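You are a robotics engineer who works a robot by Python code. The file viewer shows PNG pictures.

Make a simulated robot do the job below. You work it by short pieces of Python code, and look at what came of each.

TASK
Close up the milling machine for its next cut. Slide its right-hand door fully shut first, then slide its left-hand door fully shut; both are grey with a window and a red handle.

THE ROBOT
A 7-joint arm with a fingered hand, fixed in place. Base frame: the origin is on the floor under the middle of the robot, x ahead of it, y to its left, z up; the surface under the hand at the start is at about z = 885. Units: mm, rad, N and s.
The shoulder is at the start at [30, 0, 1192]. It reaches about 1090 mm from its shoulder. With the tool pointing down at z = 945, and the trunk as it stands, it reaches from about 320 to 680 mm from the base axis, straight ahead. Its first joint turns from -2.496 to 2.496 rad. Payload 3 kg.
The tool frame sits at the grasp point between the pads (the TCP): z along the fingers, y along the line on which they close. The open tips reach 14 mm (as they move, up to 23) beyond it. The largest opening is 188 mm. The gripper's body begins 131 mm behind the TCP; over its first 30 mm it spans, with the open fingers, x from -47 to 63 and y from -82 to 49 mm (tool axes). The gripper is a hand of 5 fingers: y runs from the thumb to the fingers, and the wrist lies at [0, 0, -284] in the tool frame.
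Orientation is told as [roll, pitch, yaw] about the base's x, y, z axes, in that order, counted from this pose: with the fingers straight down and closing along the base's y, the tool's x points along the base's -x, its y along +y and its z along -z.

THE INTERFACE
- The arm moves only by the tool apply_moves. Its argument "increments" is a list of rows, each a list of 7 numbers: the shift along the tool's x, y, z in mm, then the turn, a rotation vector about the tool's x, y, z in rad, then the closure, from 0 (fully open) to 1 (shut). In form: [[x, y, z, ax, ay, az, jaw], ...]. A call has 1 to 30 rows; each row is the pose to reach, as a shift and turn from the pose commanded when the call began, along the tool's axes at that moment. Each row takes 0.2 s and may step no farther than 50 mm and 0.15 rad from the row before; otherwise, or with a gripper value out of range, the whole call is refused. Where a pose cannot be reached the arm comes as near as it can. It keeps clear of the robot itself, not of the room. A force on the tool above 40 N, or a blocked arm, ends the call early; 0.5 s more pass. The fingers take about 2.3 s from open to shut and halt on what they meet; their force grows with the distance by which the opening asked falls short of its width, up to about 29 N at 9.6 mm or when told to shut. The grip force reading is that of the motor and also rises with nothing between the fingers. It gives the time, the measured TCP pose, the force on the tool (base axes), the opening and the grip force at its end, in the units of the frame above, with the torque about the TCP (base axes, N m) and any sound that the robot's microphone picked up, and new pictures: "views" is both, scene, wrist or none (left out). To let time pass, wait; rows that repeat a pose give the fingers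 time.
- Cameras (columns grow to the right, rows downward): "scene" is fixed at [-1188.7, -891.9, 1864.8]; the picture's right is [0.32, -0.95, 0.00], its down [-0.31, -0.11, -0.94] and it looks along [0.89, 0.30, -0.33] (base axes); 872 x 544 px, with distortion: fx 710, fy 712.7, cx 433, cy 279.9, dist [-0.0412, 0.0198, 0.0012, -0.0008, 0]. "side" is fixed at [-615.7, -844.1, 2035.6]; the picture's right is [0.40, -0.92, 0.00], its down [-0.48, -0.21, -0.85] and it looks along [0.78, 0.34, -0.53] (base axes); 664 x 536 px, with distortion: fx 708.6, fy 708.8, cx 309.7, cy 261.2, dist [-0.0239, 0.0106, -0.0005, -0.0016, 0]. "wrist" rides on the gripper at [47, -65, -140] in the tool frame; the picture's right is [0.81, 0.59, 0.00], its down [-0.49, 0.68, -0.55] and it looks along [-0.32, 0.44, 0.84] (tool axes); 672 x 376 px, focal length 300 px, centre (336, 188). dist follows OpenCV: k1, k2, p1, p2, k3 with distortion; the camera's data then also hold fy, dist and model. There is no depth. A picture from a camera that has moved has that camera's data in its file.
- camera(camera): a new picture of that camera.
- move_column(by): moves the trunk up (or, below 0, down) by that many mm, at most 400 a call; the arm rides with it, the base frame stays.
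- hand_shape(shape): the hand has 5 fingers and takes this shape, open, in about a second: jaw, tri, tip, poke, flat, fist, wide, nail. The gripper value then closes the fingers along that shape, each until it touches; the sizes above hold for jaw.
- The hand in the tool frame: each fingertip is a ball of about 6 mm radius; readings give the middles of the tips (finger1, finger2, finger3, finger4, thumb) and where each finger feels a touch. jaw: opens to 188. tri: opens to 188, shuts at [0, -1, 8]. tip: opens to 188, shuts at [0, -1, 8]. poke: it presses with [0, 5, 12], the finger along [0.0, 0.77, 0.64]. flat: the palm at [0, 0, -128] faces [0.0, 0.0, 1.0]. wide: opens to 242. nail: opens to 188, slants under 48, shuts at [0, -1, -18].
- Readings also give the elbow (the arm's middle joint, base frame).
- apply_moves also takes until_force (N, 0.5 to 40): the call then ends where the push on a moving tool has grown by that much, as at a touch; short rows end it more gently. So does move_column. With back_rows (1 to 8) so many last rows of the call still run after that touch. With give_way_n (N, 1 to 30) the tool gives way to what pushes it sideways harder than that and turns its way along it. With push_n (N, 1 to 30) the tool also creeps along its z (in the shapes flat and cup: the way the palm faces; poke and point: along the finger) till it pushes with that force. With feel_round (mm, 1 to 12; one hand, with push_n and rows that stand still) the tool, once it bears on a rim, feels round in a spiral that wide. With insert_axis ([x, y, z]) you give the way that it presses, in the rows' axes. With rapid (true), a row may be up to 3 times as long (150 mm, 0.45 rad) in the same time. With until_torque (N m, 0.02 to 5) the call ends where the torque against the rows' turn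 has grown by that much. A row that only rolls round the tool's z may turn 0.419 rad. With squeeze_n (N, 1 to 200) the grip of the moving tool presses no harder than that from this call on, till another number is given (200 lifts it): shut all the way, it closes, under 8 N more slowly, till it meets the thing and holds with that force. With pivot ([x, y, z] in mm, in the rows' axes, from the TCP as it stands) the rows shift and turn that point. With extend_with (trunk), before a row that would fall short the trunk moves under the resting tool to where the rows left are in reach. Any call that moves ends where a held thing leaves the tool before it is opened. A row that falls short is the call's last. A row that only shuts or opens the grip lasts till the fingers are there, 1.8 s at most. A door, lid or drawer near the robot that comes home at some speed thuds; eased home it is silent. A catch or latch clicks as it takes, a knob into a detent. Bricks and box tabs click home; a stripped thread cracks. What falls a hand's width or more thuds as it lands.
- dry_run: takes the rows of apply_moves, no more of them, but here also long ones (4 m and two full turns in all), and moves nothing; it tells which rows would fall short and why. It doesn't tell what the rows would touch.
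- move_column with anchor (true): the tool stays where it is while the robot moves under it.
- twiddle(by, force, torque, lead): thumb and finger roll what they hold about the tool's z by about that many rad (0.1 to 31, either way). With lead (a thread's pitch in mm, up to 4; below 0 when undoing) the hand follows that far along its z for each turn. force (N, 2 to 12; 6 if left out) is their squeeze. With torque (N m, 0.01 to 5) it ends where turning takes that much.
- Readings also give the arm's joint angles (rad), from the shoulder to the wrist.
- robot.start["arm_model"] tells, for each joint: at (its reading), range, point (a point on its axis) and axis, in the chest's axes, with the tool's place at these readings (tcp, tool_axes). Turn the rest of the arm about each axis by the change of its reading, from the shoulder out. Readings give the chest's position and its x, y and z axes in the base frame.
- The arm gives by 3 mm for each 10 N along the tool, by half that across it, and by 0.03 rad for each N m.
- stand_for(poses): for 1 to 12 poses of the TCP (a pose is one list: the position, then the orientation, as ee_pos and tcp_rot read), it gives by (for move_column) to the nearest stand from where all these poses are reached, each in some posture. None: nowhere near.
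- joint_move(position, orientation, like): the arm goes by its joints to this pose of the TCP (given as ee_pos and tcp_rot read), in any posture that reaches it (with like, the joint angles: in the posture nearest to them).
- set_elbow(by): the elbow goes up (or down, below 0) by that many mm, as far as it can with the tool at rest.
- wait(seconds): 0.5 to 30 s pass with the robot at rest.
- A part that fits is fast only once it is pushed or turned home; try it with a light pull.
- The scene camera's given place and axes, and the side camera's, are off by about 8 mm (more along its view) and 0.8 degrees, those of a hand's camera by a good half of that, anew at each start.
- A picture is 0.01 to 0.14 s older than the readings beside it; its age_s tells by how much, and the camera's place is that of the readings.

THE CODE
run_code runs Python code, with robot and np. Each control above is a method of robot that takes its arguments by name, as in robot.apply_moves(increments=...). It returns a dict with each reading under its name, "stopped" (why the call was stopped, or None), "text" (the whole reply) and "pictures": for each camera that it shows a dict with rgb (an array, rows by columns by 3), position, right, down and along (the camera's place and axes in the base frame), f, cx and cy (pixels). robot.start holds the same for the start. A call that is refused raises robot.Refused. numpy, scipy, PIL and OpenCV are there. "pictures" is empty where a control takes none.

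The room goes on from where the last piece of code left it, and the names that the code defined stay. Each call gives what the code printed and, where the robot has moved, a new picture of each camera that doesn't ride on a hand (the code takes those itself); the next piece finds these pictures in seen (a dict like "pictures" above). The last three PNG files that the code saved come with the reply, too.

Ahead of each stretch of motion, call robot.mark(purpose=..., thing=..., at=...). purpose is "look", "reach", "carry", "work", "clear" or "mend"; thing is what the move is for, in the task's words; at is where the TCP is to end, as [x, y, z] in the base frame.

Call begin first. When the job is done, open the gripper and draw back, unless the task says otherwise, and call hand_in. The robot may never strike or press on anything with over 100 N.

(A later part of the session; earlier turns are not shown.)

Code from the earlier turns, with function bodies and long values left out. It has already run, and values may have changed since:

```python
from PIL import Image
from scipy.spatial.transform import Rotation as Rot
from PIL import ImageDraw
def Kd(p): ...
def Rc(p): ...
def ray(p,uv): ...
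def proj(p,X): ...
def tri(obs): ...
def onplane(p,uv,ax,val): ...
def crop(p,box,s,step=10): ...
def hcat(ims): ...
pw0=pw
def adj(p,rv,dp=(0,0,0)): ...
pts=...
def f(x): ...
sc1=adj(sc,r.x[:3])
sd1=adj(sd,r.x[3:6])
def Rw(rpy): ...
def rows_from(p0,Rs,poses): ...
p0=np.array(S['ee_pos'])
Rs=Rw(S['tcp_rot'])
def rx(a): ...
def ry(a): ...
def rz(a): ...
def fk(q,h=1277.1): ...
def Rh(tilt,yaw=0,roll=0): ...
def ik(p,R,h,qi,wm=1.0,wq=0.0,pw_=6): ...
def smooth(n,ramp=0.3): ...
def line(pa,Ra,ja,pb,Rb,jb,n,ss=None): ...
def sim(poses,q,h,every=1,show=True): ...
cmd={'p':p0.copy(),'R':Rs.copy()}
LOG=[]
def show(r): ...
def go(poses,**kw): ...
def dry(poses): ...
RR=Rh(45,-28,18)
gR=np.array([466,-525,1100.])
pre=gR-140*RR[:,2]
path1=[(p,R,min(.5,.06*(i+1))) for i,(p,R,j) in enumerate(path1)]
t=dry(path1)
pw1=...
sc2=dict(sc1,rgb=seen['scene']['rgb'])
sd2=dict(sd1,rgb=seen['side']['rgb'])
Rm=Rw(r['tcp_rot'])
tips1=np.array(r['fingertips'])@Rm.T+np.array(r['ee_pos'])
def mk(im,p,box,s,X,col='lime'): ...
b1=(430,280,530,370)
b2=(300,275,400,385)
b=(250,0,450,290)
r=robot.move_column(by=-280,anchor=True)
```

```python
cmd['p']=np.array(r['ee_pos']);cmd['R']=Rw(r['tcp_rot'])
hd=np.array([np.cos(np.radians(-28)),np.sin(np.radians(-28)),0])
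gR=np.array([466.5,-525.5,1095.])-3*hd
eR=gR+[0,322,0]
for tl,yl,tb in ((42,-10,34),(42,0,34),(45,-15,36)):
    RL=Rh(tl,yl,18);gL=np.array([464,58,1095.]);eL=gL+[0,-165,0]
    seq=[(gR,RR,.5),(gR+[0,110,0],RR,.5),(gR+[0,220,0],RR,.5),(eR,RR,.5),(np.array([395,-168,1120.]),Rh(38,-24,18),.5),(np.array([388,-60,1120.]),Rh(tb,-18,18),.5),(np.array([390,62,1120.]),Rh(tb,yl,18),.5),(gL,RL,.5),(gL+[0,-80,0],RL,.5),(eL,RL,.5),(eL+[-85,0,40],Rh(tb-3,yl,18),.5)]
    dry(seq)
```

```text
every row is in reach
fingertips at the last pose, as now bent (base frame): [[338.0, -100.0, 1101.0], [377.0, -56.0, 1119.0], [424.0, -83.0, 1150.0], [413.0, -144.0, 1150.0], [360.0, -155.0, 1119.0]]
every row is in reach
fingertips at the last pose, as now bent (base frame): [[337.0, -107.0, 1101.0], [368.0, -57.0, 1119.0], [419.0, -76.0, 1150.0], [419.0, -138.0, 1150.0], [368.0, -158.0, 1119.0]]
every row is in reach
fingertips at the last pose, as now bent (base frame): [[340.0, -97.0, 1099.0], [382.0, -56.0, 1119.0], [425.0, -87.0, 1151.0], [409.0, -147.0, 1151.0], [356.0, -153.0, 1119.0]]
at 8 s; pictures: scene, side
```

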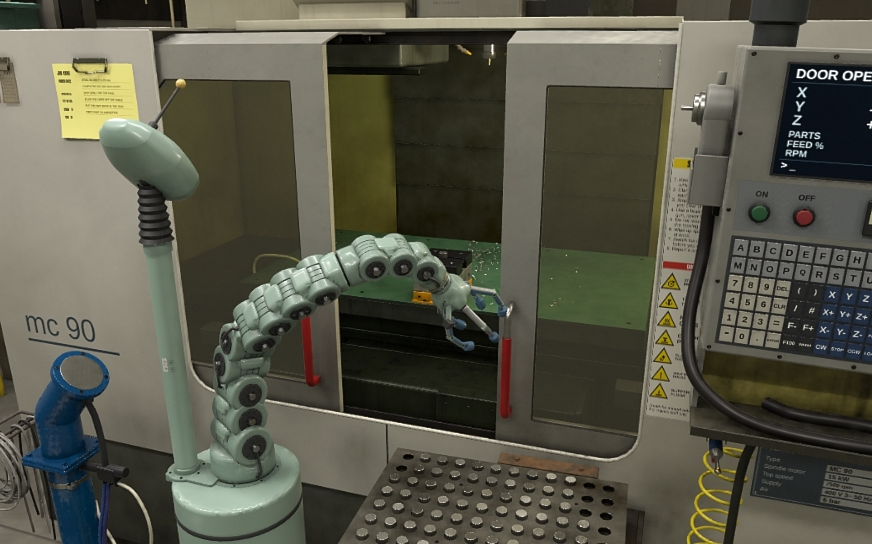

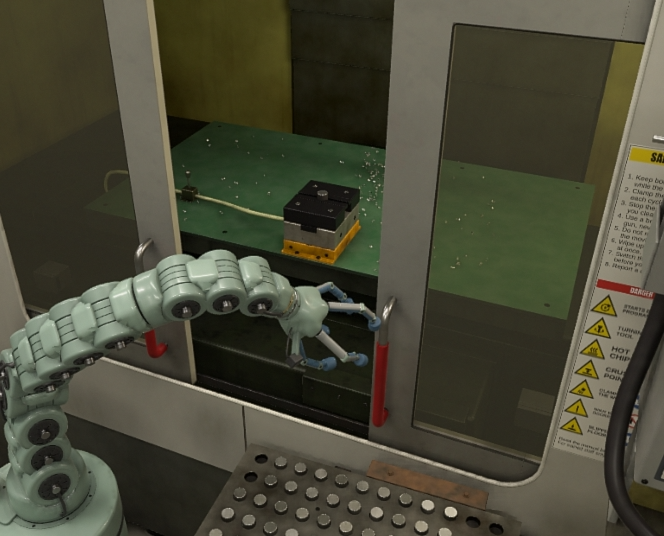

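```python
a=gR-5*hd
path=line(cmd['p'],cmd['R'],.5,a,RR,.5,9)
path=[(p,R,.5 if i<6 else .55) for i,(p,R,j) in enumerate(path)]
robot.mark(purpose='reach',thing='right-hand door handle',at=[float(x) for x in gR])
r=go(path,views='wrist')
pw2=r['pictures']['wrist']
im=Image.fromarray(pw2['rgb']).resize((1344,752),Image.LANCZOS)
mk(im,pw2,(0,0,672,376),2,[[466.5,-525.5,z] for z in range(990,1200,20)],'cyan').save('w2.png')
```

```text
clock: 10.3
ee_pos: [459.4, -522.5, 1093.7]
tcp_rot: [0.298, -0.737, -0.919]
ft_force: [0.3, -0.3, 0.4]
wrist_torque: [0.0, -0.02, -0.01]
finger_gap: 84.7
grasp_force: 0.0
shape: jaw
fingertips: [[45.2, -14.3, 6.9], [28.2, 39.4, 6.7], [-27.2, 38.4, 7.5], [-44.9, -15.7, 6.8], [-0.1, -47.5, 7.2]]
joint angles: [0.475, 0.141, 0.401, 0.227, -0.33, 0.312, -1.817]
elbow: [131.1, -257.2, 1329.6]
joints allow a turn about the tool's z of: [5.061, -1.222]
trunk travel left (down, up): [-20.0, 470.0]
chest position: [-0.7, -0.5, 996.9]
chest axes: [[1.0, 0.0, 0.0], [0.0, 1.0, 0.0], [0.0, 0.0, 1.0]]
at 10 s; pictures: scene, side, w2.png
```

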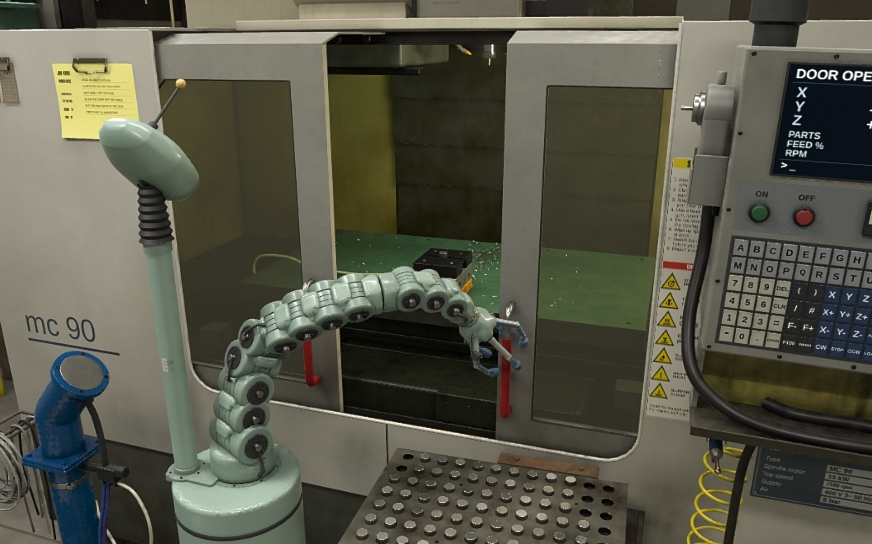

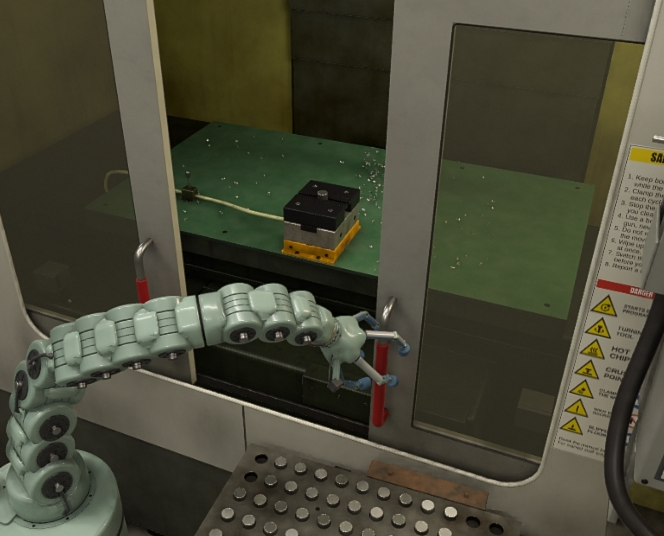

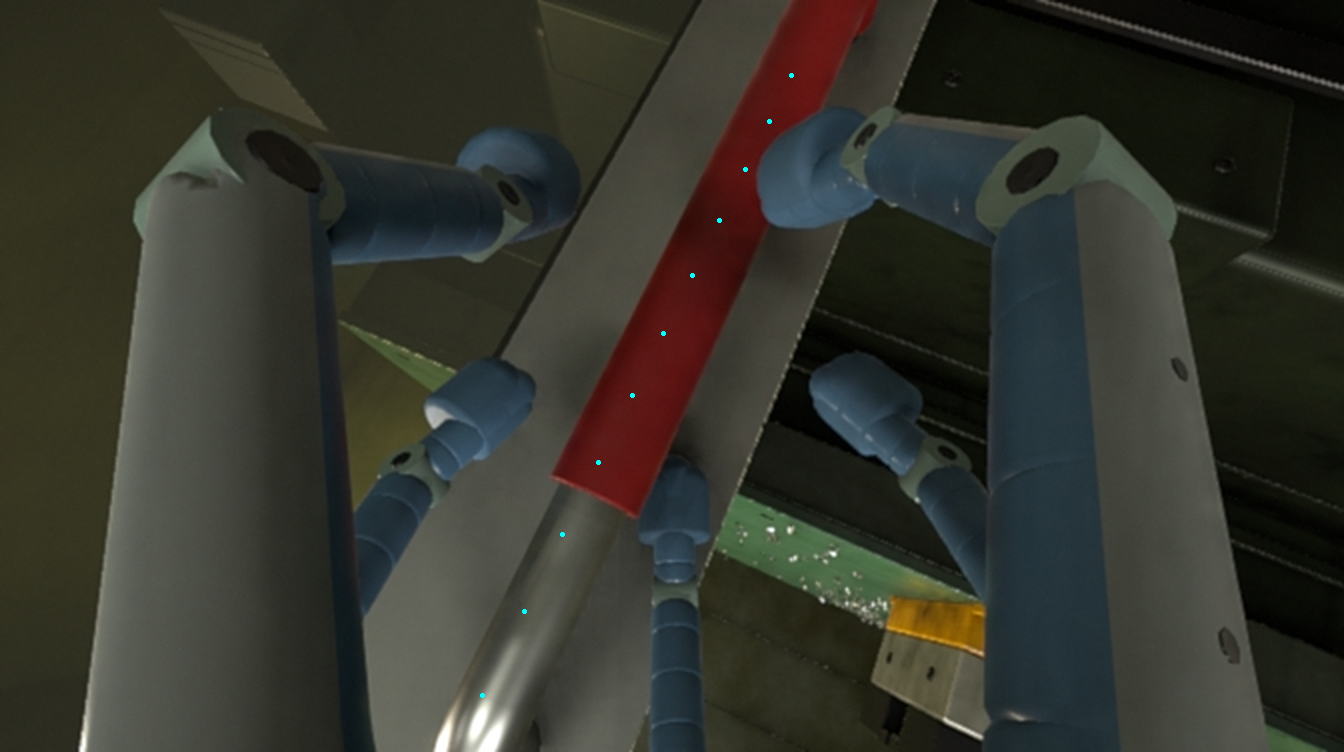

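```python
print(tri([(pw1,(317,129)),(pw2,(298,247.5))]))
gR=gR+[0.5,1.5,0]
robot.mark(purpose='reach',thing='right-hand door handle',at=[float(x) for x in gR])
a=cmd['p'].copy()
r=go([(a+(gR-a)*.4,RR,.65),(gR,RR,.75),(gR,RR,1.)],views='wrist')
Image.fromarray(r['pictures']['wrist']['rgb']).resize((1344,752),Image.LANCZOS).save('w2.png')
```

```text
(array([ 465.54, -523.22, 1138.32]), [1.4, 1.4])
clock: 12.5
ee_pos: [464.6, -523.1, 1094.0]
tcp_rot: [0.296, -0.737, -0.915]
ft_force: [2.3, -1.9, -0.2]
wrist_torque: [0.14, 0.27, 0.04]
finger_gap: 25.6
grasp_force: 21.8
shape: jaw
fingertips: [[27.4, -8.9, 6.7], [9.3, 12.1, 6.5], [-8.7, 12.8, 6.5], [-16.9, -4.8, 7.6], [0.3, -18.6, 7.9]]
touch: [[26.4, -9.4, 12.9], [8.3, 8.9, 8.1], [-7.6, 9.7, 4.6], [-14.3, -4.2, 6.3], [1.6, -14.8, 8.3]]
joint angles: [0.463, 0.147, 0.4, 0.22, -0.321, 0.316, -1.82]
elbow: [137.8, -256.9, 1329.0]
joints allow a turn about the tool's z of: [5.061, -1.047]
trunk travel left (down, up): [-20.0, 470.0]
chest position: [-0.6, -0.7, 996.9]
chest axes: [[1.0, 0.0, -0.0001], [0.0, 1.0, 0.0002], [0.0001, -0.0002, 1.0]]
at 13 s; pictures: scene, side, w2.png
```

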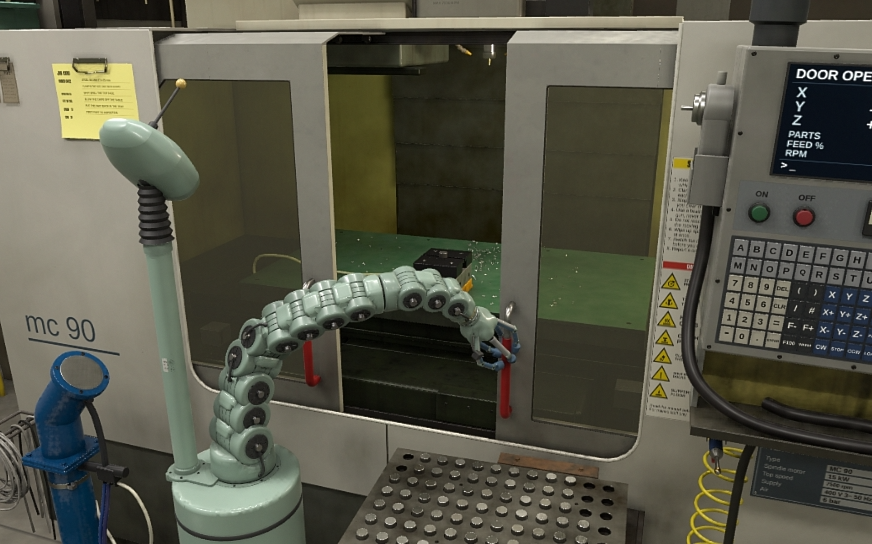

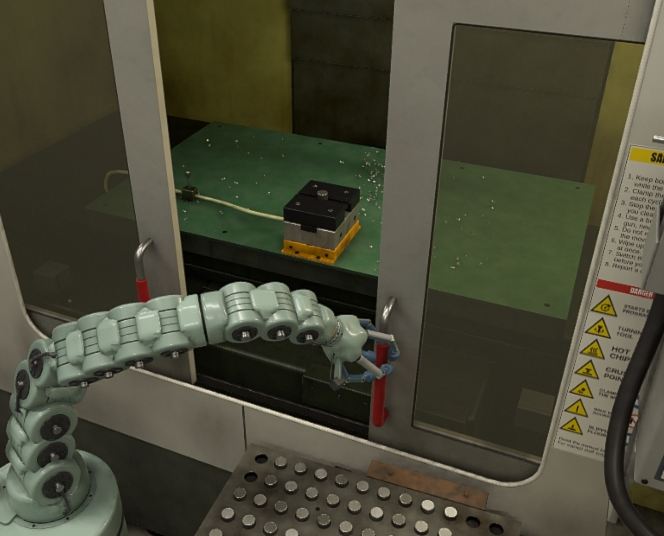

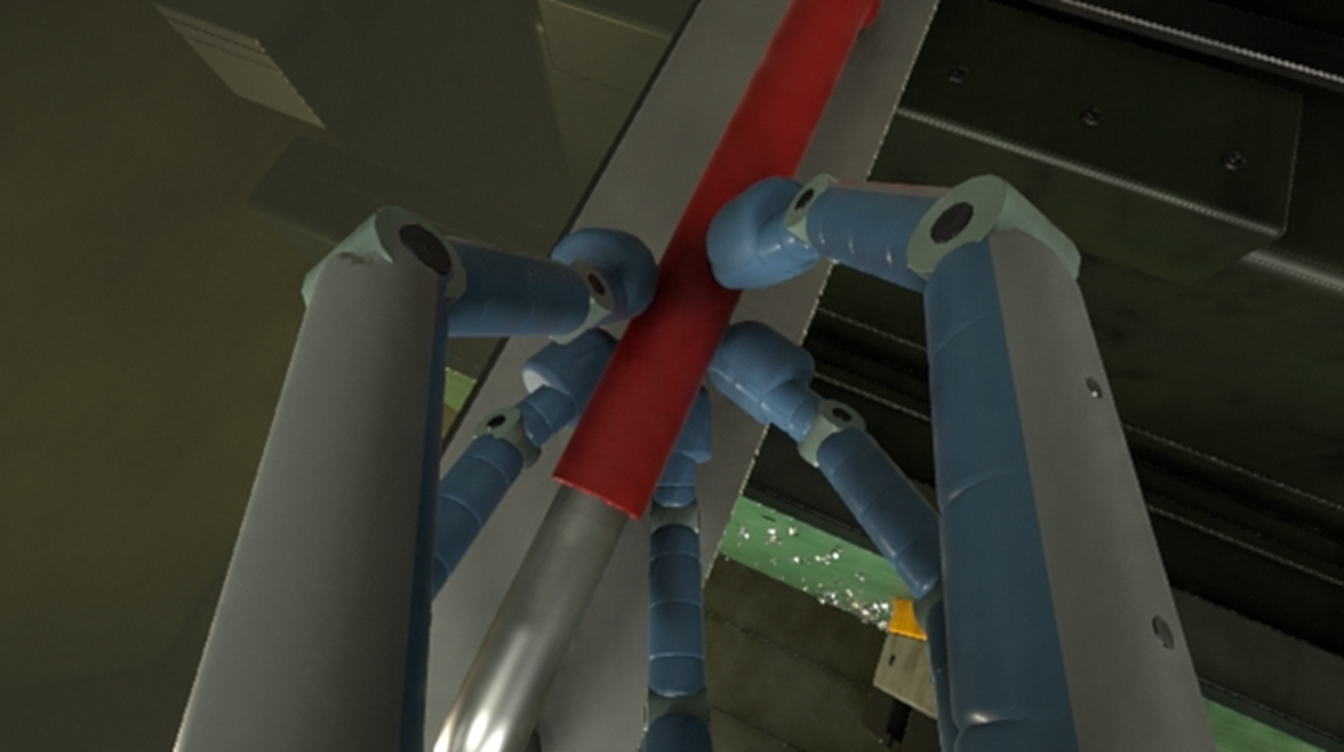

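```python
e=gR+[0,280,0]
robot.mark(purpose='work',thing='right-hand door',at=[float(x) for x in gR+[0,320,0]])
r=go(line(gR,RR,1,e,RR,1,22),views='wrist')
Image.fromarray(r['pictures']['wrist']['rgb']).resize((1344,752),Image.LANCZOS).save('w2.png')
```

```text
clock: 17.3
ee_pos: [464.2, -246.3, 1092.9]
tcp_rot: [0.276, -0.721, -0.905]
ft_force: [2.1, -13.4, -0.6]
wrist_torque: [0.15, 0.72, -0.04]
finger_gap: 25.7
grasp_force: 29.4
shape: jaw
fingertips: [[23.3, -8.1, 4.2], [7.6, 10.6, 5.9], [-8.1, 11.8, 7.4], [-16.9, -4.8, 7.6], [-0.2, -17.7, 7.4]]
touch: [[22.6, -9.9, 11.1], [7.3, 8.3, 6.8], [-8.0, 9.1, 5.9], [-14.3, -5.8, 7.4], [1.3, -16.0, 8.0]]
joint angles: [0.49, -0.051, 0.052, 0.517, -0.213, 0.155, -1.134]
elbow: [101.6, -56.0, 1402.1]
joints allow a turn about the tool's z of: [1.92, -2.618]
trunk travel left (down, up): [-20.0, 470.0]
chest position: [-0.1, -0.5, 997.1]
chest axes: [[1.0, 0.0, -0.0002], [0.0, 1.0, 0.001], [0.0002, -0.001, 1.0]]
at 17 s; pictures: scene, side, w2.png
```

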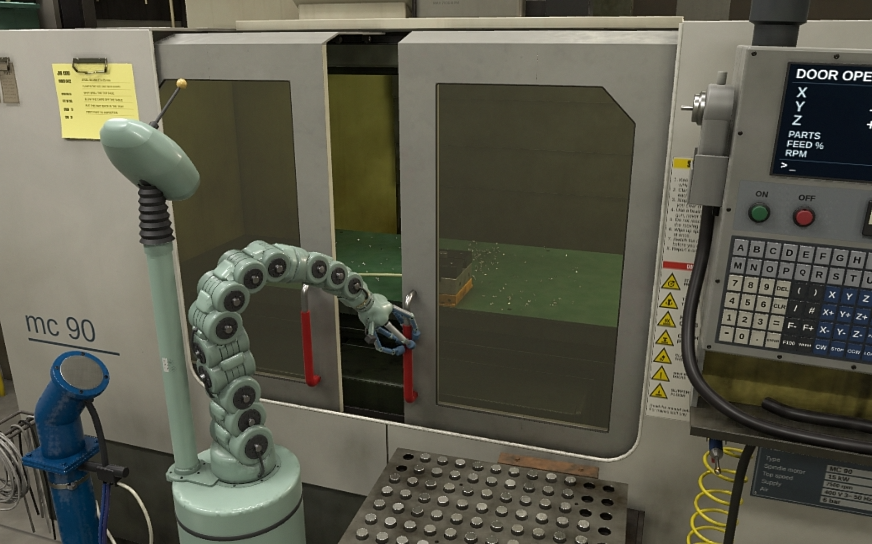

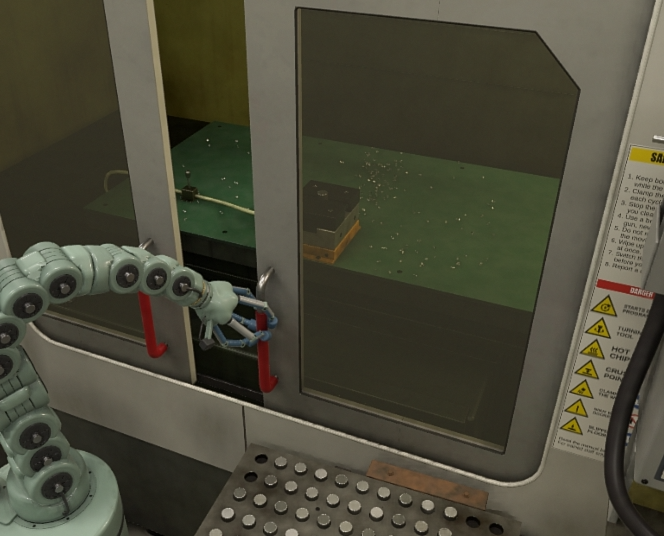

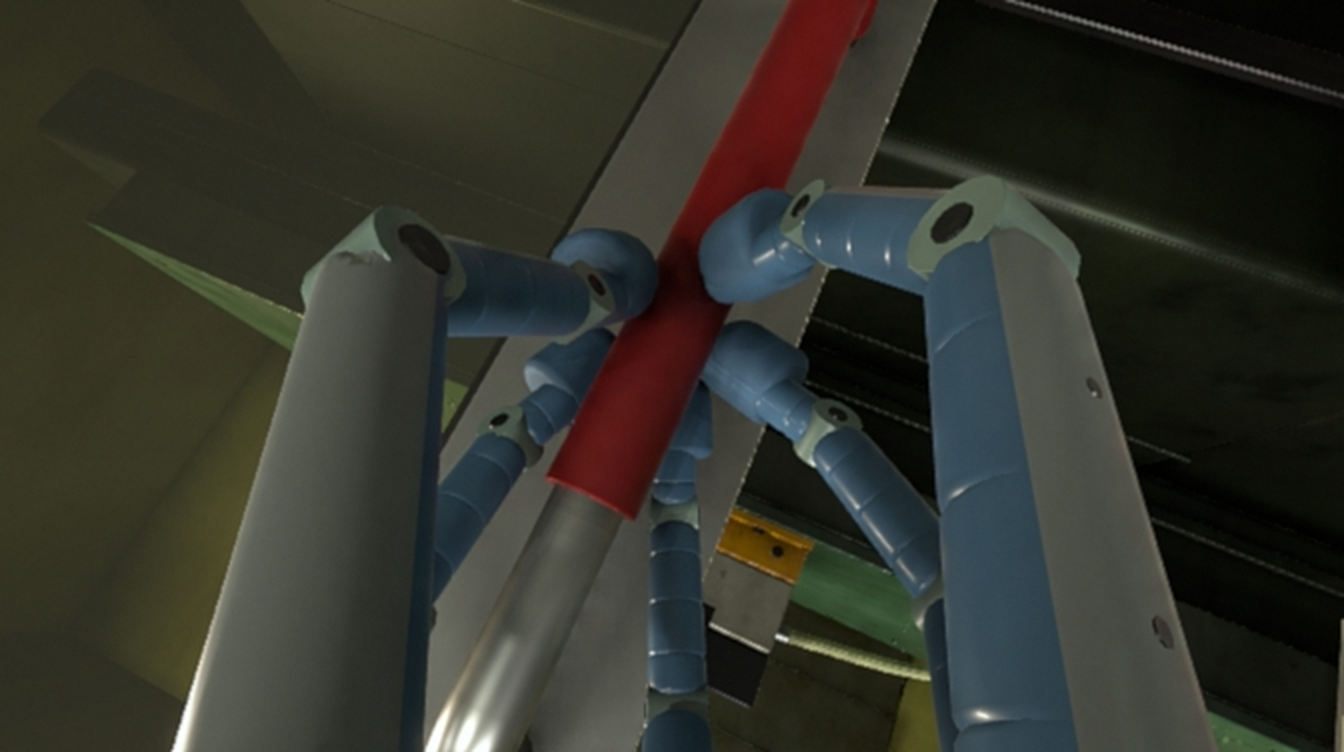

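```python
a=cmd['p'].copy()
robot.mark(purpose='work',thing='right-hand door',at=[float(x) for x in gR+[0,322,0]])
r=go([(a+[0,4*(i+1),0],RR,1) for i in range(20)],until_force=12,views='wrist')
pw3=r['pictures']['wrist']
Image.fromarray(pw3['rgb']).resize((1344,752),Image.LANCZOS).save('w2.png')
```

```text
clock: 19.4
ee_pos: [464.6, -221.9, 1092.1]
tcp_rot: [0.277, -0.71, -0.907]
ft_force: [4.6, -4.7, 2.8]
wrist_torque: [0.21, 0.6, -0.03]
finger_gap: 25.7
grasp_force: 28.8
shape: jaw
fingertips: [[23.1, -8.4, 4.2], [7.6, 10.6, 5.9], [-8.1, 11.8, 7.4], [-15.5, -5.1, 7.9], [-0.2, -17.7, 7.4]]
touch: [[22.3, -9.1, 10.9], [7.4, 7.8, 5.0], [-7.7, 9.1, 5.2], [-14.2, -5.1, 6.6], [0.6, -16.4, 7.2]]
joint angles: [0.433, -0.061, 0.023, 0.524, -0.178, 0.161, -1.084]
elbow: [102.9, -41.0, 1402.7]
joints allow a turn about the tool's z of: [0.524, -2.618]
trunk travel left (down, up): [-21.0, 469.0]
chest position: [1.5, 0.8, 997.1]
chest axes: [[1.0, 0.0, -0.0003], [0.0, 1.0, 0.0003], [0.0003, -0.0003, 1.0]]
heard: click
stopped in row 8: the force on the tool changed by as much as was asked; the commanded pose now lies on the row's line, as far along as the tool got
at 19 s; pictures: scene, side, w2.png
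```

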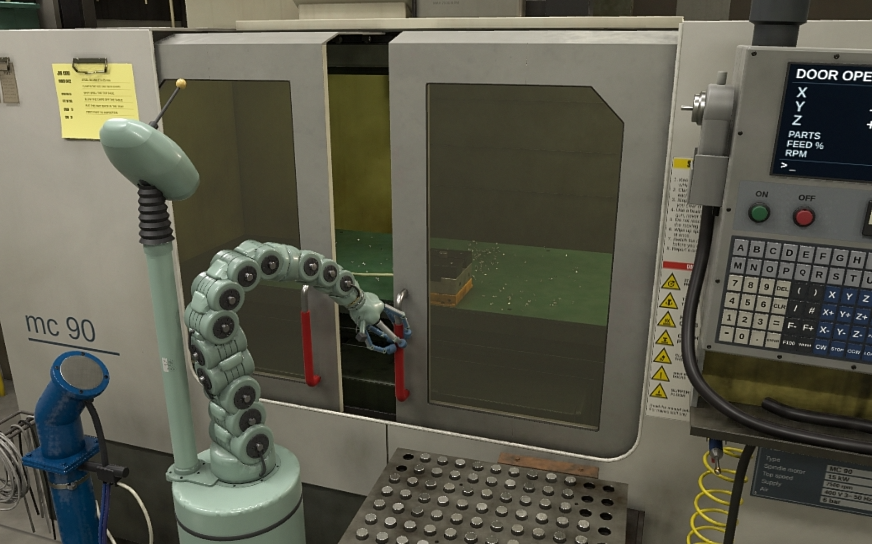

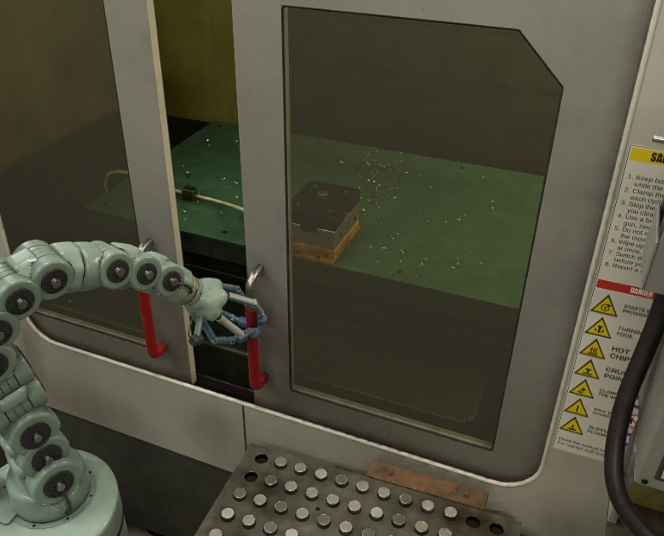

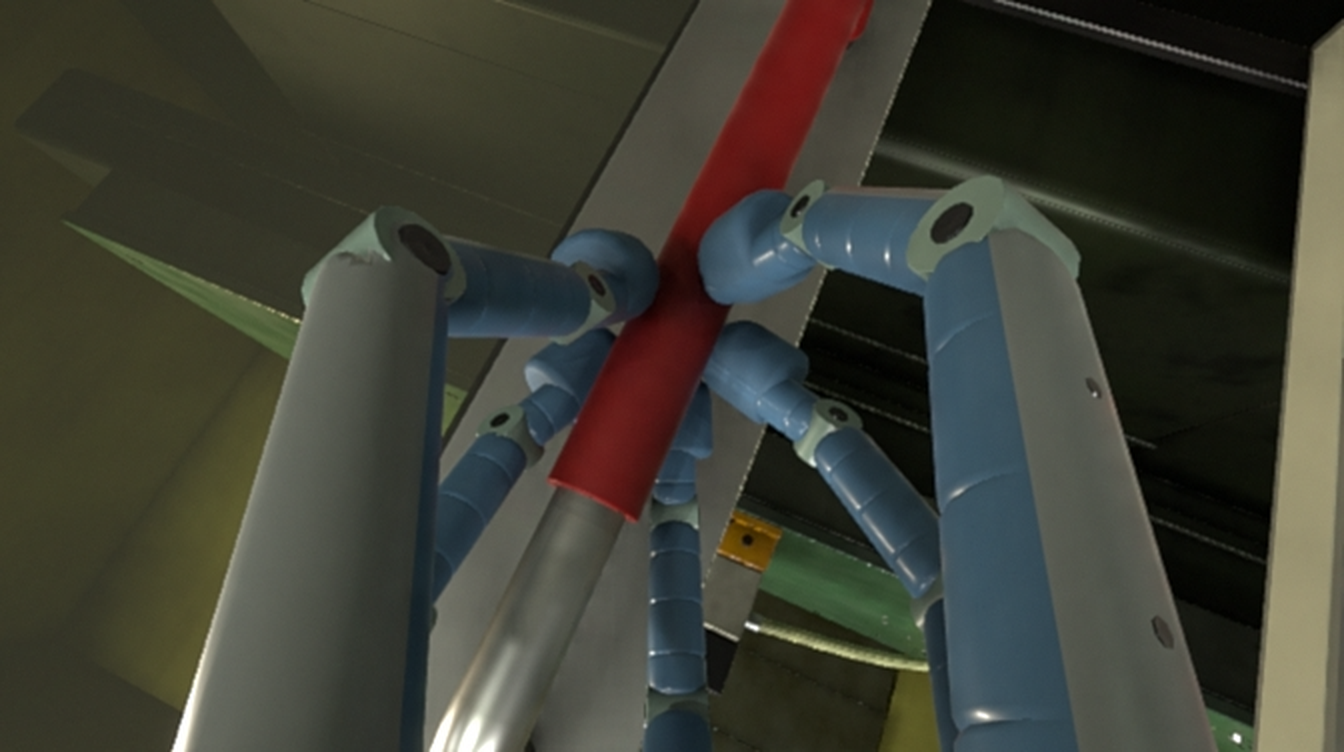

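```python
cmd['p']=np.array([gR[0],r['ee_pos'][1],gR[2]]);cmd['R']=RR
a=cmd['p'].copy()
robot.mark(purpose='work',thing='right-hand door',at=[float(x) for x in a])
r=go([(a+[0,1.5*(i+1),0],RR,1) for i in range(14)],until_force=22,views='wrist')
pw4=r['pictures']['wrist']
Image.fromarray(pw4['rgb']).resize((1344,752),Image.LANCZOS).save('w2.png')
```

```text
clock: 21.6
ee_pos: [464.6, -221.4, 1092.1]
tcp_rot: [0.266, -0.712, -0.899]
ft_force: [4.8, -7.1, 2.6]
wrist_torque: [0.21, 0.64, -0.06]
finger_gap: 25.7
grasp_force: 29.3
shape: jaw
fingertips: [[23.4, -7.0, 4.3], [7.6, 10.6, 5.9], [-8.4, 10.9, 7.2], [-16.9, -5.3, 7.9], [-0.2, -17.7, 7.4]]
touch: [[20.4, -8.9, 11.8], [7.0, 7.4, 6.3], [-7.6, 9.4, 6.0], [-15.6, -4.8, 6.6], [1.0, -15.8, 8.2]]
joint angles: [0.426, -0.061, 0.019, 0.522, -0.18, 0.162, -1.08]
elbow: [103.0, -40.4, 1404.5]
joints allow a turn about the tool's z of: [0.524, -2.618]
trunk travel left (down, up): [-21.0, 469.0]
chest position: [1.5, 0.6, 997.1]
chest axes: [[1.0, 0.0, -0.0003], [0.0, 1.0, 0.0006], [0.0003, -0.0006, 1.0]]
stopped in row 8: the force on the tool changed by as much as was asked; the commanded pose now lies on the row's line, as far along as the tool got
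at 22 s; pictures: scene, side, w2.png
```

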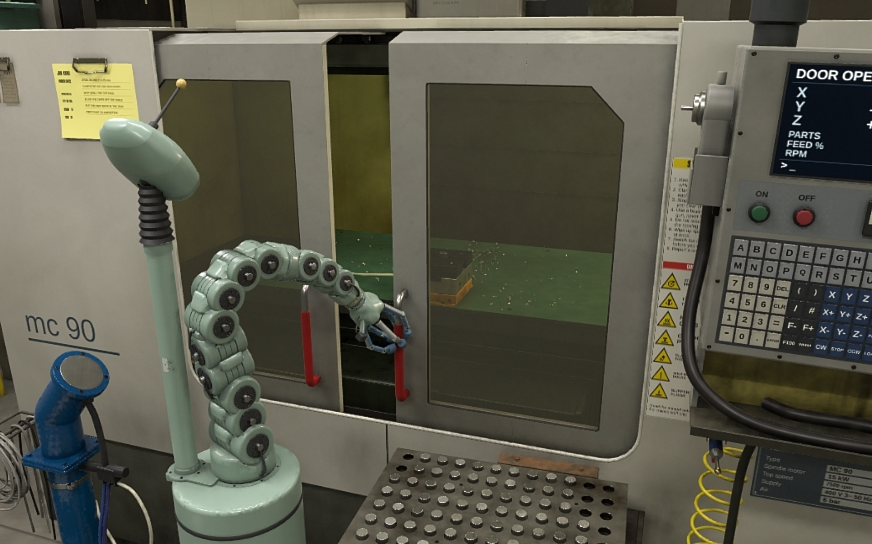

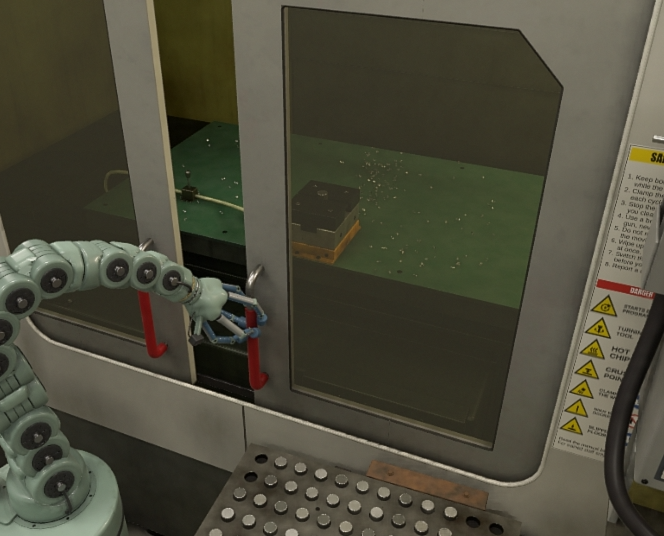

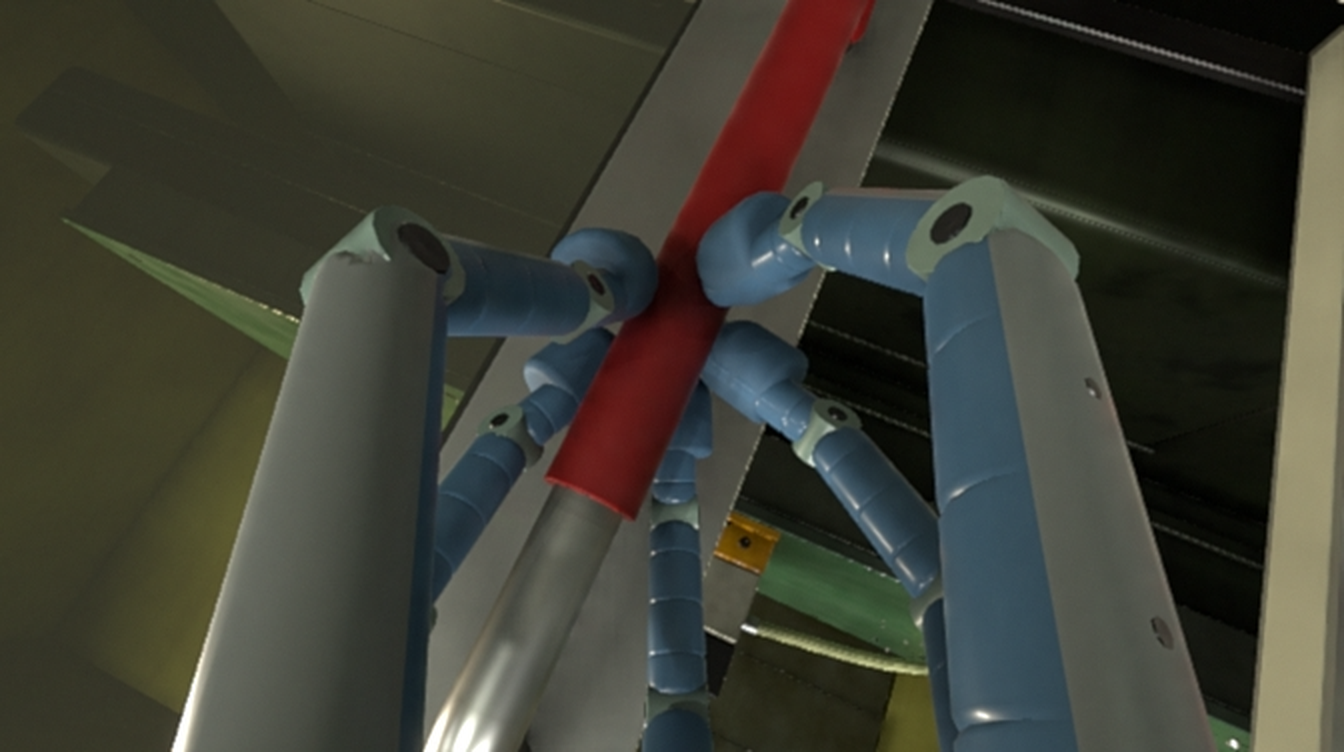

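```python
from scipy.interpolate import CubicSpline, PchipInterpolator
cmd['p']=np.array([gR[0],r['ee_pos'][1],gR[2]]);cmd['R']=RR
bR=np.array([466.5,-222.]);bL=np.array([466.5,60.])
ang=np.radians([-18,54,126,198,270])
def pads(p,R,j):
    rr=6+94*(1-j)+5
    return np.c_[rr*np.cos(ang),rr*np.sin(ang),np.ones(5)*1]@R.T+p
def clear(poses,bars):
    for p,R,j in poses:
        P=pads(p,R,j);print(np.round(p),round(j,2),'door',round(521-P[:,0].max()-13),'bars',[round(np.linalg.norm(P[:,:2]-b,axis=1).min()-25) for b in bars])
def spline(W,n,ramp=.25):
    W=np.array(W,float);d=np.r_[0,np.cumsum(np.linalg.norm(np.diff(W[:,:3],axis=0),axis=1))]
    cs=PchipInterpolator(d/d[-1],W)
    return [(w[:3],Rh(w[3],w[4],18),float(w[5])) for w in cs(smooth(n,ramp))]
a=cmd['p'].copy();b=a-6*hd
hdL=np.array([np.cos(np.radians(-10)),np.sin(np.radians(-10)),0])
gL=np.array([*bL,1095.])-2*hdL;preL=gL-88*hdL+[0,0,25]
rel=[(a,RR,.66),(a-3*hd,RR,.55),(b,RR,.52)]
W=[[*b,45,-28,.52],[*(a-50*hd+[0,0,12]),41,-28,.52],[388,-140,1118,36,-24,.52],[380,-30,1120,33,-16,.5],[*preL,33,-10,.5]]
path=rel+spline(W,15)
clear(path,[bR,bL]);dry(path)
RL=Rh(43,-10,18)
dry(path[3::2]+[(gL,RL,.5),(gL+[0,-90,0],RL,1),(gL+[0,-185,0],RL,1)])
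```

```text
[ 464. -221. 1095.] 0.66 door 9 bars [7, 216]
[ 462. -220. 1095.] 0.55 door 4 bars [15, 205]
[ 459. -219. 1095.] 0.52 door 4 bars [16, 201]
[ 452. -216. 1097.] 0.52 door 12 bars [11, 199]
[ 438. -210. 1101.] 0.52 door 25 bars [5, 193]
[ 421. -199. 1107.] 0.52 door 41 bars [11, 183]
[ 405. -179. 1112.] 0.52 door 56 bars [20, 167]
[ 392. -154. 1117.] 0.52 door 69 bars [35, 148]
[ 387. -129. 1118.] 0.52 door 74 bars [50, 128]
[ 384. -103. 1119.] 0.51 door 76 bars [70, 107]
[ 382.  -76. 1120.] 0.51 door 78 bars [92, 88]
[ 381.  -49. 1120.] 0.5 door 79 bars [116, 71]
[ 380.  -22. 1120.] 0.5 door 81 bars [142, 46]
[ 379.    5. 1120.] 0.5 door 82 bars [168, 27]
[ 378.   32. 1120.] 0.5 door 83 bars [194, 17]
[ 378.   53. 1120.] 0.5 door 84 bars [216, 22]
[ 378.   68. 1120.] 0.5 door 85 bars [230, 30]
[ 378.   76. 1120.] 0.5 door 85 bars [238, 36]
every row is in reach
fingertips at the last pose, as now bent (base frame): [[360.0, 82.0, 1102.0], [379.0, 91.0, 1112.0], [391.0, 84.0, 1119.0], [392.0, 66.0, 1120.0], [373.0, 62.0, 1110.0]]
every row is in reach
fingertips at the last pose, as now bent (base frame): [[450.0, -119.0, 1075.0], [467.0, -109.0, 1087.0], [478.0, -116.0, 1096.0], [478.0, -134.0, 1098.0], [462.0, -139.0, 1085.0]]
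at 22 s; pictures: scene, side
```

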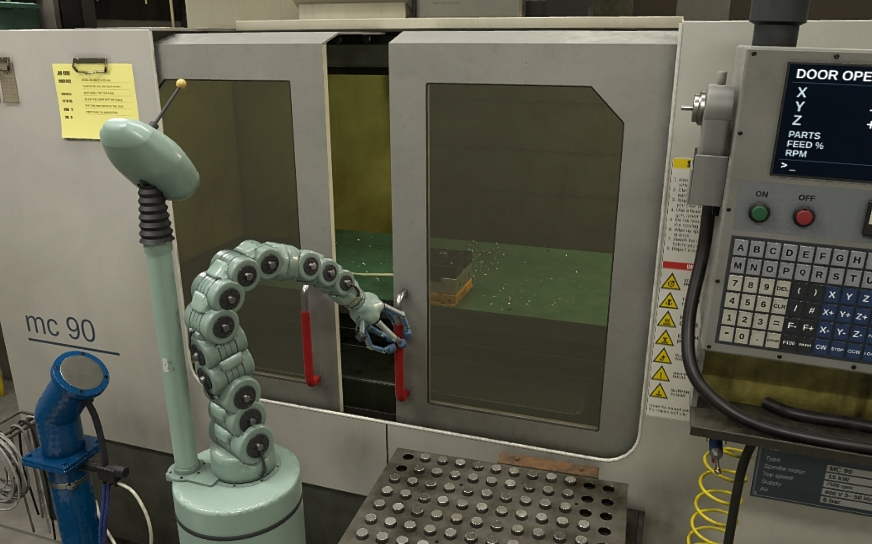

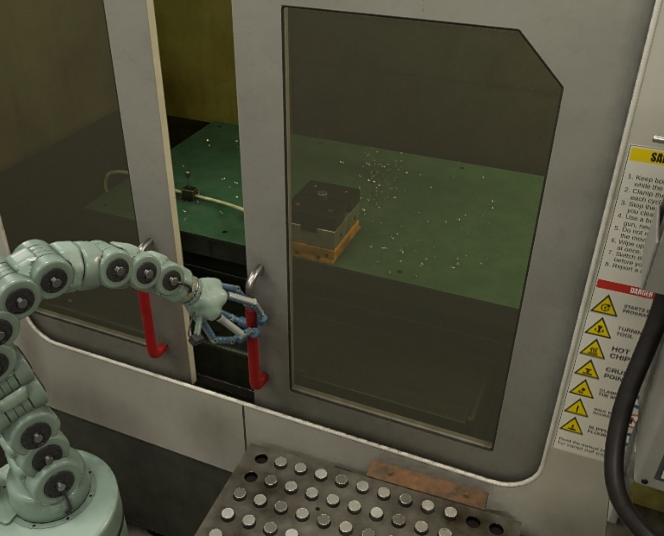

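```python
c1=a-62*hd+[0,0,14]
p_cl=rel+[(p,R,.5) for p,R,j in line(b,RR,.5,c1,Rh(40,-28,18),.5,4,ss=[.2,.5,.8,1])]
W=[[*c1,40,-28,.5],[390,-145,1117,36,-24,.5],[380,-30,1120,33,-16,.5],[*preL,33,-10,.5]]
p_re=spline(W,12)
clear(p_cl+p_re,[bR,bL])
t=dry(p_cl+p_re)
if t.startswith('every'):
    robot.mark(purpose='clear',thing='right-hand door handle',at=[float(x) for x in c1])
    r=go(p_cl)
    if r['stopped'] is None and np.linalg.norm(r['ft_force'])<3:
        robot.mark(purpose='reach',thing='left-hand door handle',at=[float(x) for x in preL])
        r=go(p_re,views='wrist')
        pw5=r['pictures']['wrist']
        im=Image.fromarray(pw5['rgb']).resize((1344,752),Image.LANCZOS)
        mk(im,pw5,(0,0,672,376),2,[[*bL,z] for z in range(976,1200,20)],'cyan').save('w2.png')
```

```text
[ 464. -221. 1095.] 0.66 door 9 bars [7, 216]
[ 462. -220. 1095.] 0.55 door 4 bars [15, 205]
[ 459. -219. 1095.] 0.52 door 4 bars [16, 201]
[ 449. -213. 1098.] 0.5 door 12 bars [12, 194]
[ 434. -205. 1102.] 0.5 door 27 bars [9, 187]
[ 419. -198. 1106.] 0.5 door 41 bars [13, 180]
[ 410. -192. 1109.] 0.5 door 50 bars [18, 177]
[ 405. -185. 1111.] 0.5 door 54 bars [20, 170]
[ 397. -168. 1114.] 0.5 door 62 bars [25, 157]
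[ 390. -143. 1117.] 0.5 door 69 bars [39, 137]
[ 386. -116. 1118.] 0.5 door 73 bars [57, 115]
[ 383.  -89. 1119.] 0.5 door 76 bars [80, 96]
[ 381.  -61. 1120.] 0.5 door 78 bars [105, 79]
[ 380.  -33. 1120.] 0.5 door 80 bars [131, 56]
[ 379.   -6. 1120.] 0.5 door 82 bars [157, 34]
[ 379.   22. 1120.] 0.5 door 83 bars [185, 19]
[ 378.   49. 1120.] 0.5 door 84 bars [211, 20]
[ 378.   67. 1120.] 0.5 door 85 bars [229, 29]
[ 378.   76. 1120.] 0.5 door 85 bars [238, 36]
every row is in reach
fingertips at the last pose, as now bent (base frame): [[360.0, 82.0, 1102.0], [379.0, 91.0, 1112.0], [391.0, 84.0, 1119.0], [392.0, 66.0, 1120.0], [373.0, 62.0, 1110.0]]
clock: 24.6
ee_pos: [465.4, -221.4, 1092.5]
tcp_rot: [0.248, -0.682, -0.889]
ft_force: [0.2, 0.5, 0.1]
wrist_torque: [0.0, 0.01, 0.02]
finger_gap: 64.1
grasp_force: 0.0
shape: jaw
fingertips: [[40.5, -13.3, 6.9], [22.1, 31.6, 6.4], [-21.1, 30.7, 8.3], [-36.6, -11.6, 7.7], [-0.6, -37.9, 7.9]]
joint angles: [0.421, -0.051, 0.021, 0.506, -0.18, 0.187, -1.08]
elbow: [106.2, -41.6, 1405.5]
out of reach, approached as far as the arm can: row 1 (row 1: the arm can't take that pose from this posture; short by 0.0 mm and 0.07 rad)
joints allow a turn about the tool's z of: [1.745, -2.618]
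trunk travel left (down, up): [-21.0, 469.0]
chest position: [1.2, 1.1, 997.1]
chest axes: [[1.0, 0.0, 0.0], [0.0, 1.0, 0.0], [0.0, 0.0, 1.0]]
clock: 27.1
ee_pos: [442.4, -168.1, 1103.5]
tcp_rot: [0.243, -0.57, -0.822]
ft_force: [6.4, -23.2, 10.3]
wrist_torque: [0.23, -0.14, -0.27]
finger_gap: 107.7
grasp_force: 0.1
shape: jaw
fingertips: [[54.2, -18.5, 7.8], [33.3, 46.2, 7.6], [-33.7, 45.8, 8.3], [-79.4, -25.8, 5.7], [0.0, -57.0, 8.0]]
touch: [-, -, -, [-78.2, -24.5, 0.1], -]
joint angles: [0.33, -0.073, 0.047, 0.487, -0.176, 0.267, -1.075]
elbow: [81.6, -35.9, 1418.8]
joints allow a turn about the tool's z of: [0.524, -2.443]
trunk travel left (down, up): [-21.0, 469.0]
chest position: [0.2, -1.6, 997.2]
chest axes: [[1.0, 0.0, -0.0001], [0.0, 1.0, 0.0017], [0.0001, -0.0017, 1.0]]
stops so far: 1, the hardest at 44 N
stopped in row 6: the force on the tool passed its limit at 44 N (the readings are from after the stop); the commanded pose is now the measured one
at 27 s; hardest force stop 44 N; pictures: scene, side, w2.png
```

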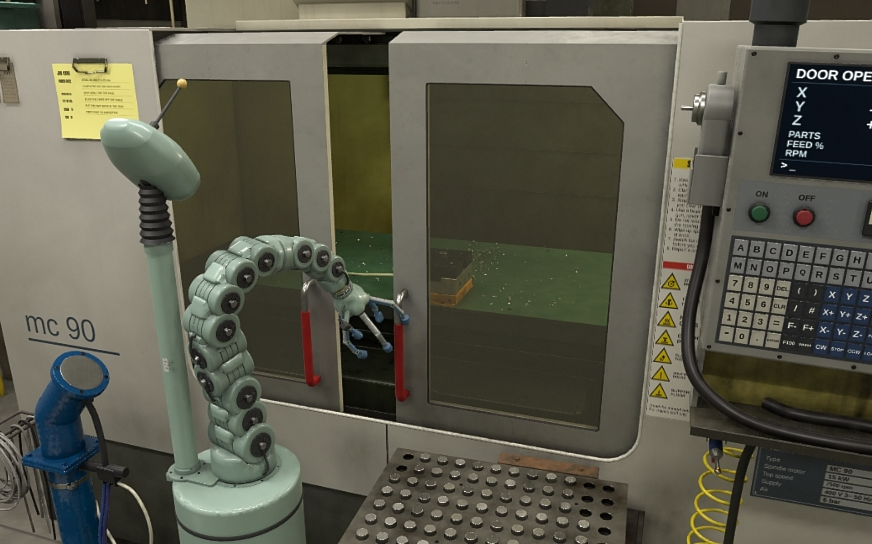

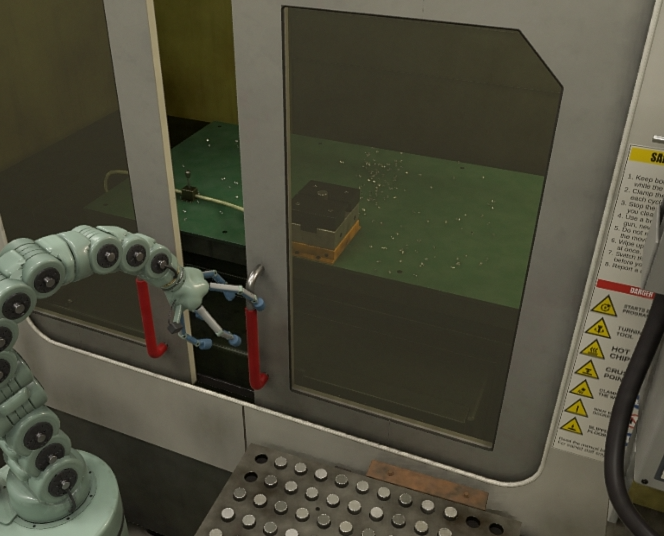

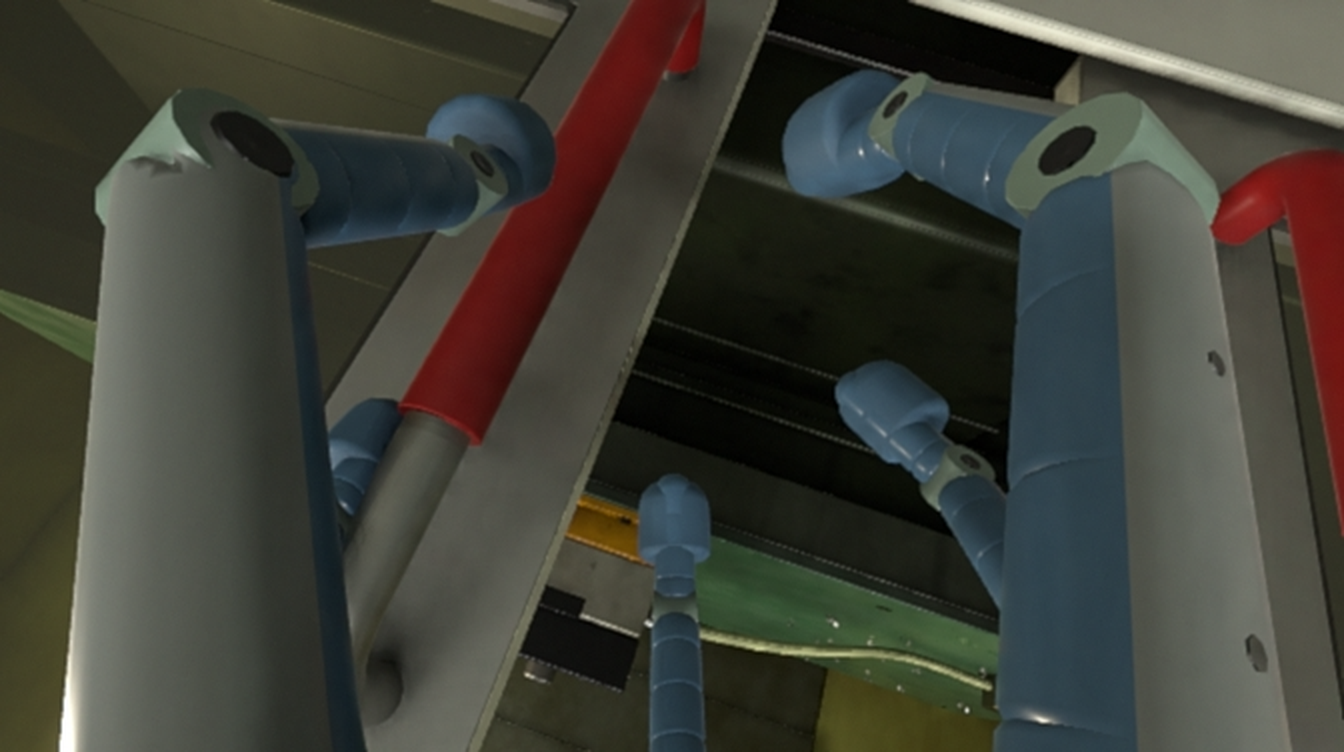

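```python
def tyr(R):
    z=R[:,2];t=np.degrees(np.arccos(-z[2]));y=np.degrees(np.arctan2(z[1],z[0]))
    return np.array([t,y,np.degrees(Rot.from_matrix(Rh(t,y,0).T@R).as_rotvec()[2])])
for x in LOG:
    q=np.array(x['joint angles']);p,R,P=fk(q,x['chest position'][2])
    print(x['ee_pos'],tyr(Rw(x['tcp_rot'])),'fk',p.round(1),tyr(R),x['stopped'])
def readcmd(tipsT):
    k='fingertips at the last pose, as now bent (base frame)'
    g=lambda v:np.array(robot.dry_run(increments=[[*v,0,0,0,.5]])[k],float).mean(0)
    o=g([0,0,0]);A=np.array([(g(list(v))-o)/1000 for v in np.eye(3)*1000.]).T
    u,_,v=np.linalg.svd(A);R=u@v
    return o-R@np.array(tipsT).mean(0),R
pc,Rc_=readcmd(r['fingertips']);print('cmd',pc,tyr(Rc_))
Rm=Rw(r['tcp_rot']);print(np.array(r['fingertips'])@Rm.T+r['ee_pos'])
print(np.array([-78.2,-24.5,.1])@Rm.T+r['ee_pos'])
print(pads(np.array(r['ee_pos']),Rm,.46))
print(LOG[-2].keys())
```

```text
[378.7, -476.6, 1198.8] [ 45.03 -28.16  17.8 ] fk [ 378.3 -480.6 1202. ] [ 45.22 -28.52  17.49] None
[459.4, -522.5, 1093.7] [ 44.94 -28.09  17.93] fk [ 459.8 -522.7 1094.3] [ 45.18 -28.19  17.92] None
[464.6, -523.1, 1094.0] [ 44.9  -28.02  17.82] fk [ 464.5 -523.2 1092.6] [ 44.92 -28.06  17.95] None
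[464.2, -246.3, 1092.9] [ 43.72 -28.63  17.23] fk [ 465.  -246.6 1093.5] [ 43.96 -28.9   16.94] None
[464.6, -221.9, 1092.1] [ 43.16 -28.4   17.65] fk [ 463.6 -221.3 1090.9] [ 43.04 -28.46  17.59] stopped in row 8: the force on the tool changed by as much as was asked; the commanded pose now lies on the row's line, as far along as the tool got
[464.6, -221.4, 1092.1] [ 43.08 -28.87  16.94] fk [ 465.5 -220.9 1094.2] [ 43.37 -28.72  17.03] stopped in row 8: the force on the tool changed by as much as was asked; the commanded pose now lies on the row's line, as far along as the tool got
[465.4, -221.4, 1092.5] [ 41.19 -29.05  16.82] fk [ 465.  -222.1 1092. ] [ 41.07 -29.34  16.71] None
[442.4, -168.1, 1103.5] [ 35.2  -22.42  20.58] fk [ 441.8 -167.3 1103.5] [ 35.36 -22.8   20.27] stopped in row 6: the force on the tool passed its limit at 44 N (the readings are from after the stop); the commanded pose is now the measured one
cmd [ 439.84 -162.02 1099.16] [ 34.65 -22.84  19.5 ]
[[ 403.97 -150.37 1064.13]
 [ 456.13 -114.31 1088.68]
 [ 494.65 -156.09 1124.18]
 [ 474.88 -237.82 1136.46]
 [ 411.17 -212.94 1085.42]]
[ 472.02 -234.87 1140.65]
[[ 397.39 -146.52 1067.12]
 [ 453.24 -108.17 1093.21]
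 [ 494.85 -152.94 1132.39]
 [ 464.71 -218.97 1130.51]
 [ 404.48 -215.   1090.17]]
dict_keys(['stopped', 'text', 'clock', 'ee_pos', 'tcp_rot', 'ft_force', 'wrist_torque', 'finger_gap', 'grasp_force', 'shape', 'fingertips', 'joint angles', 'elbow', 'out of reach, approached as far as the arm can', "joints allow a turn about the tool's z of", 'trunk travel left (down, up)', 'chest position', 'chest axes', 'pictures'])
at 30 s; pictures: scene, side
```

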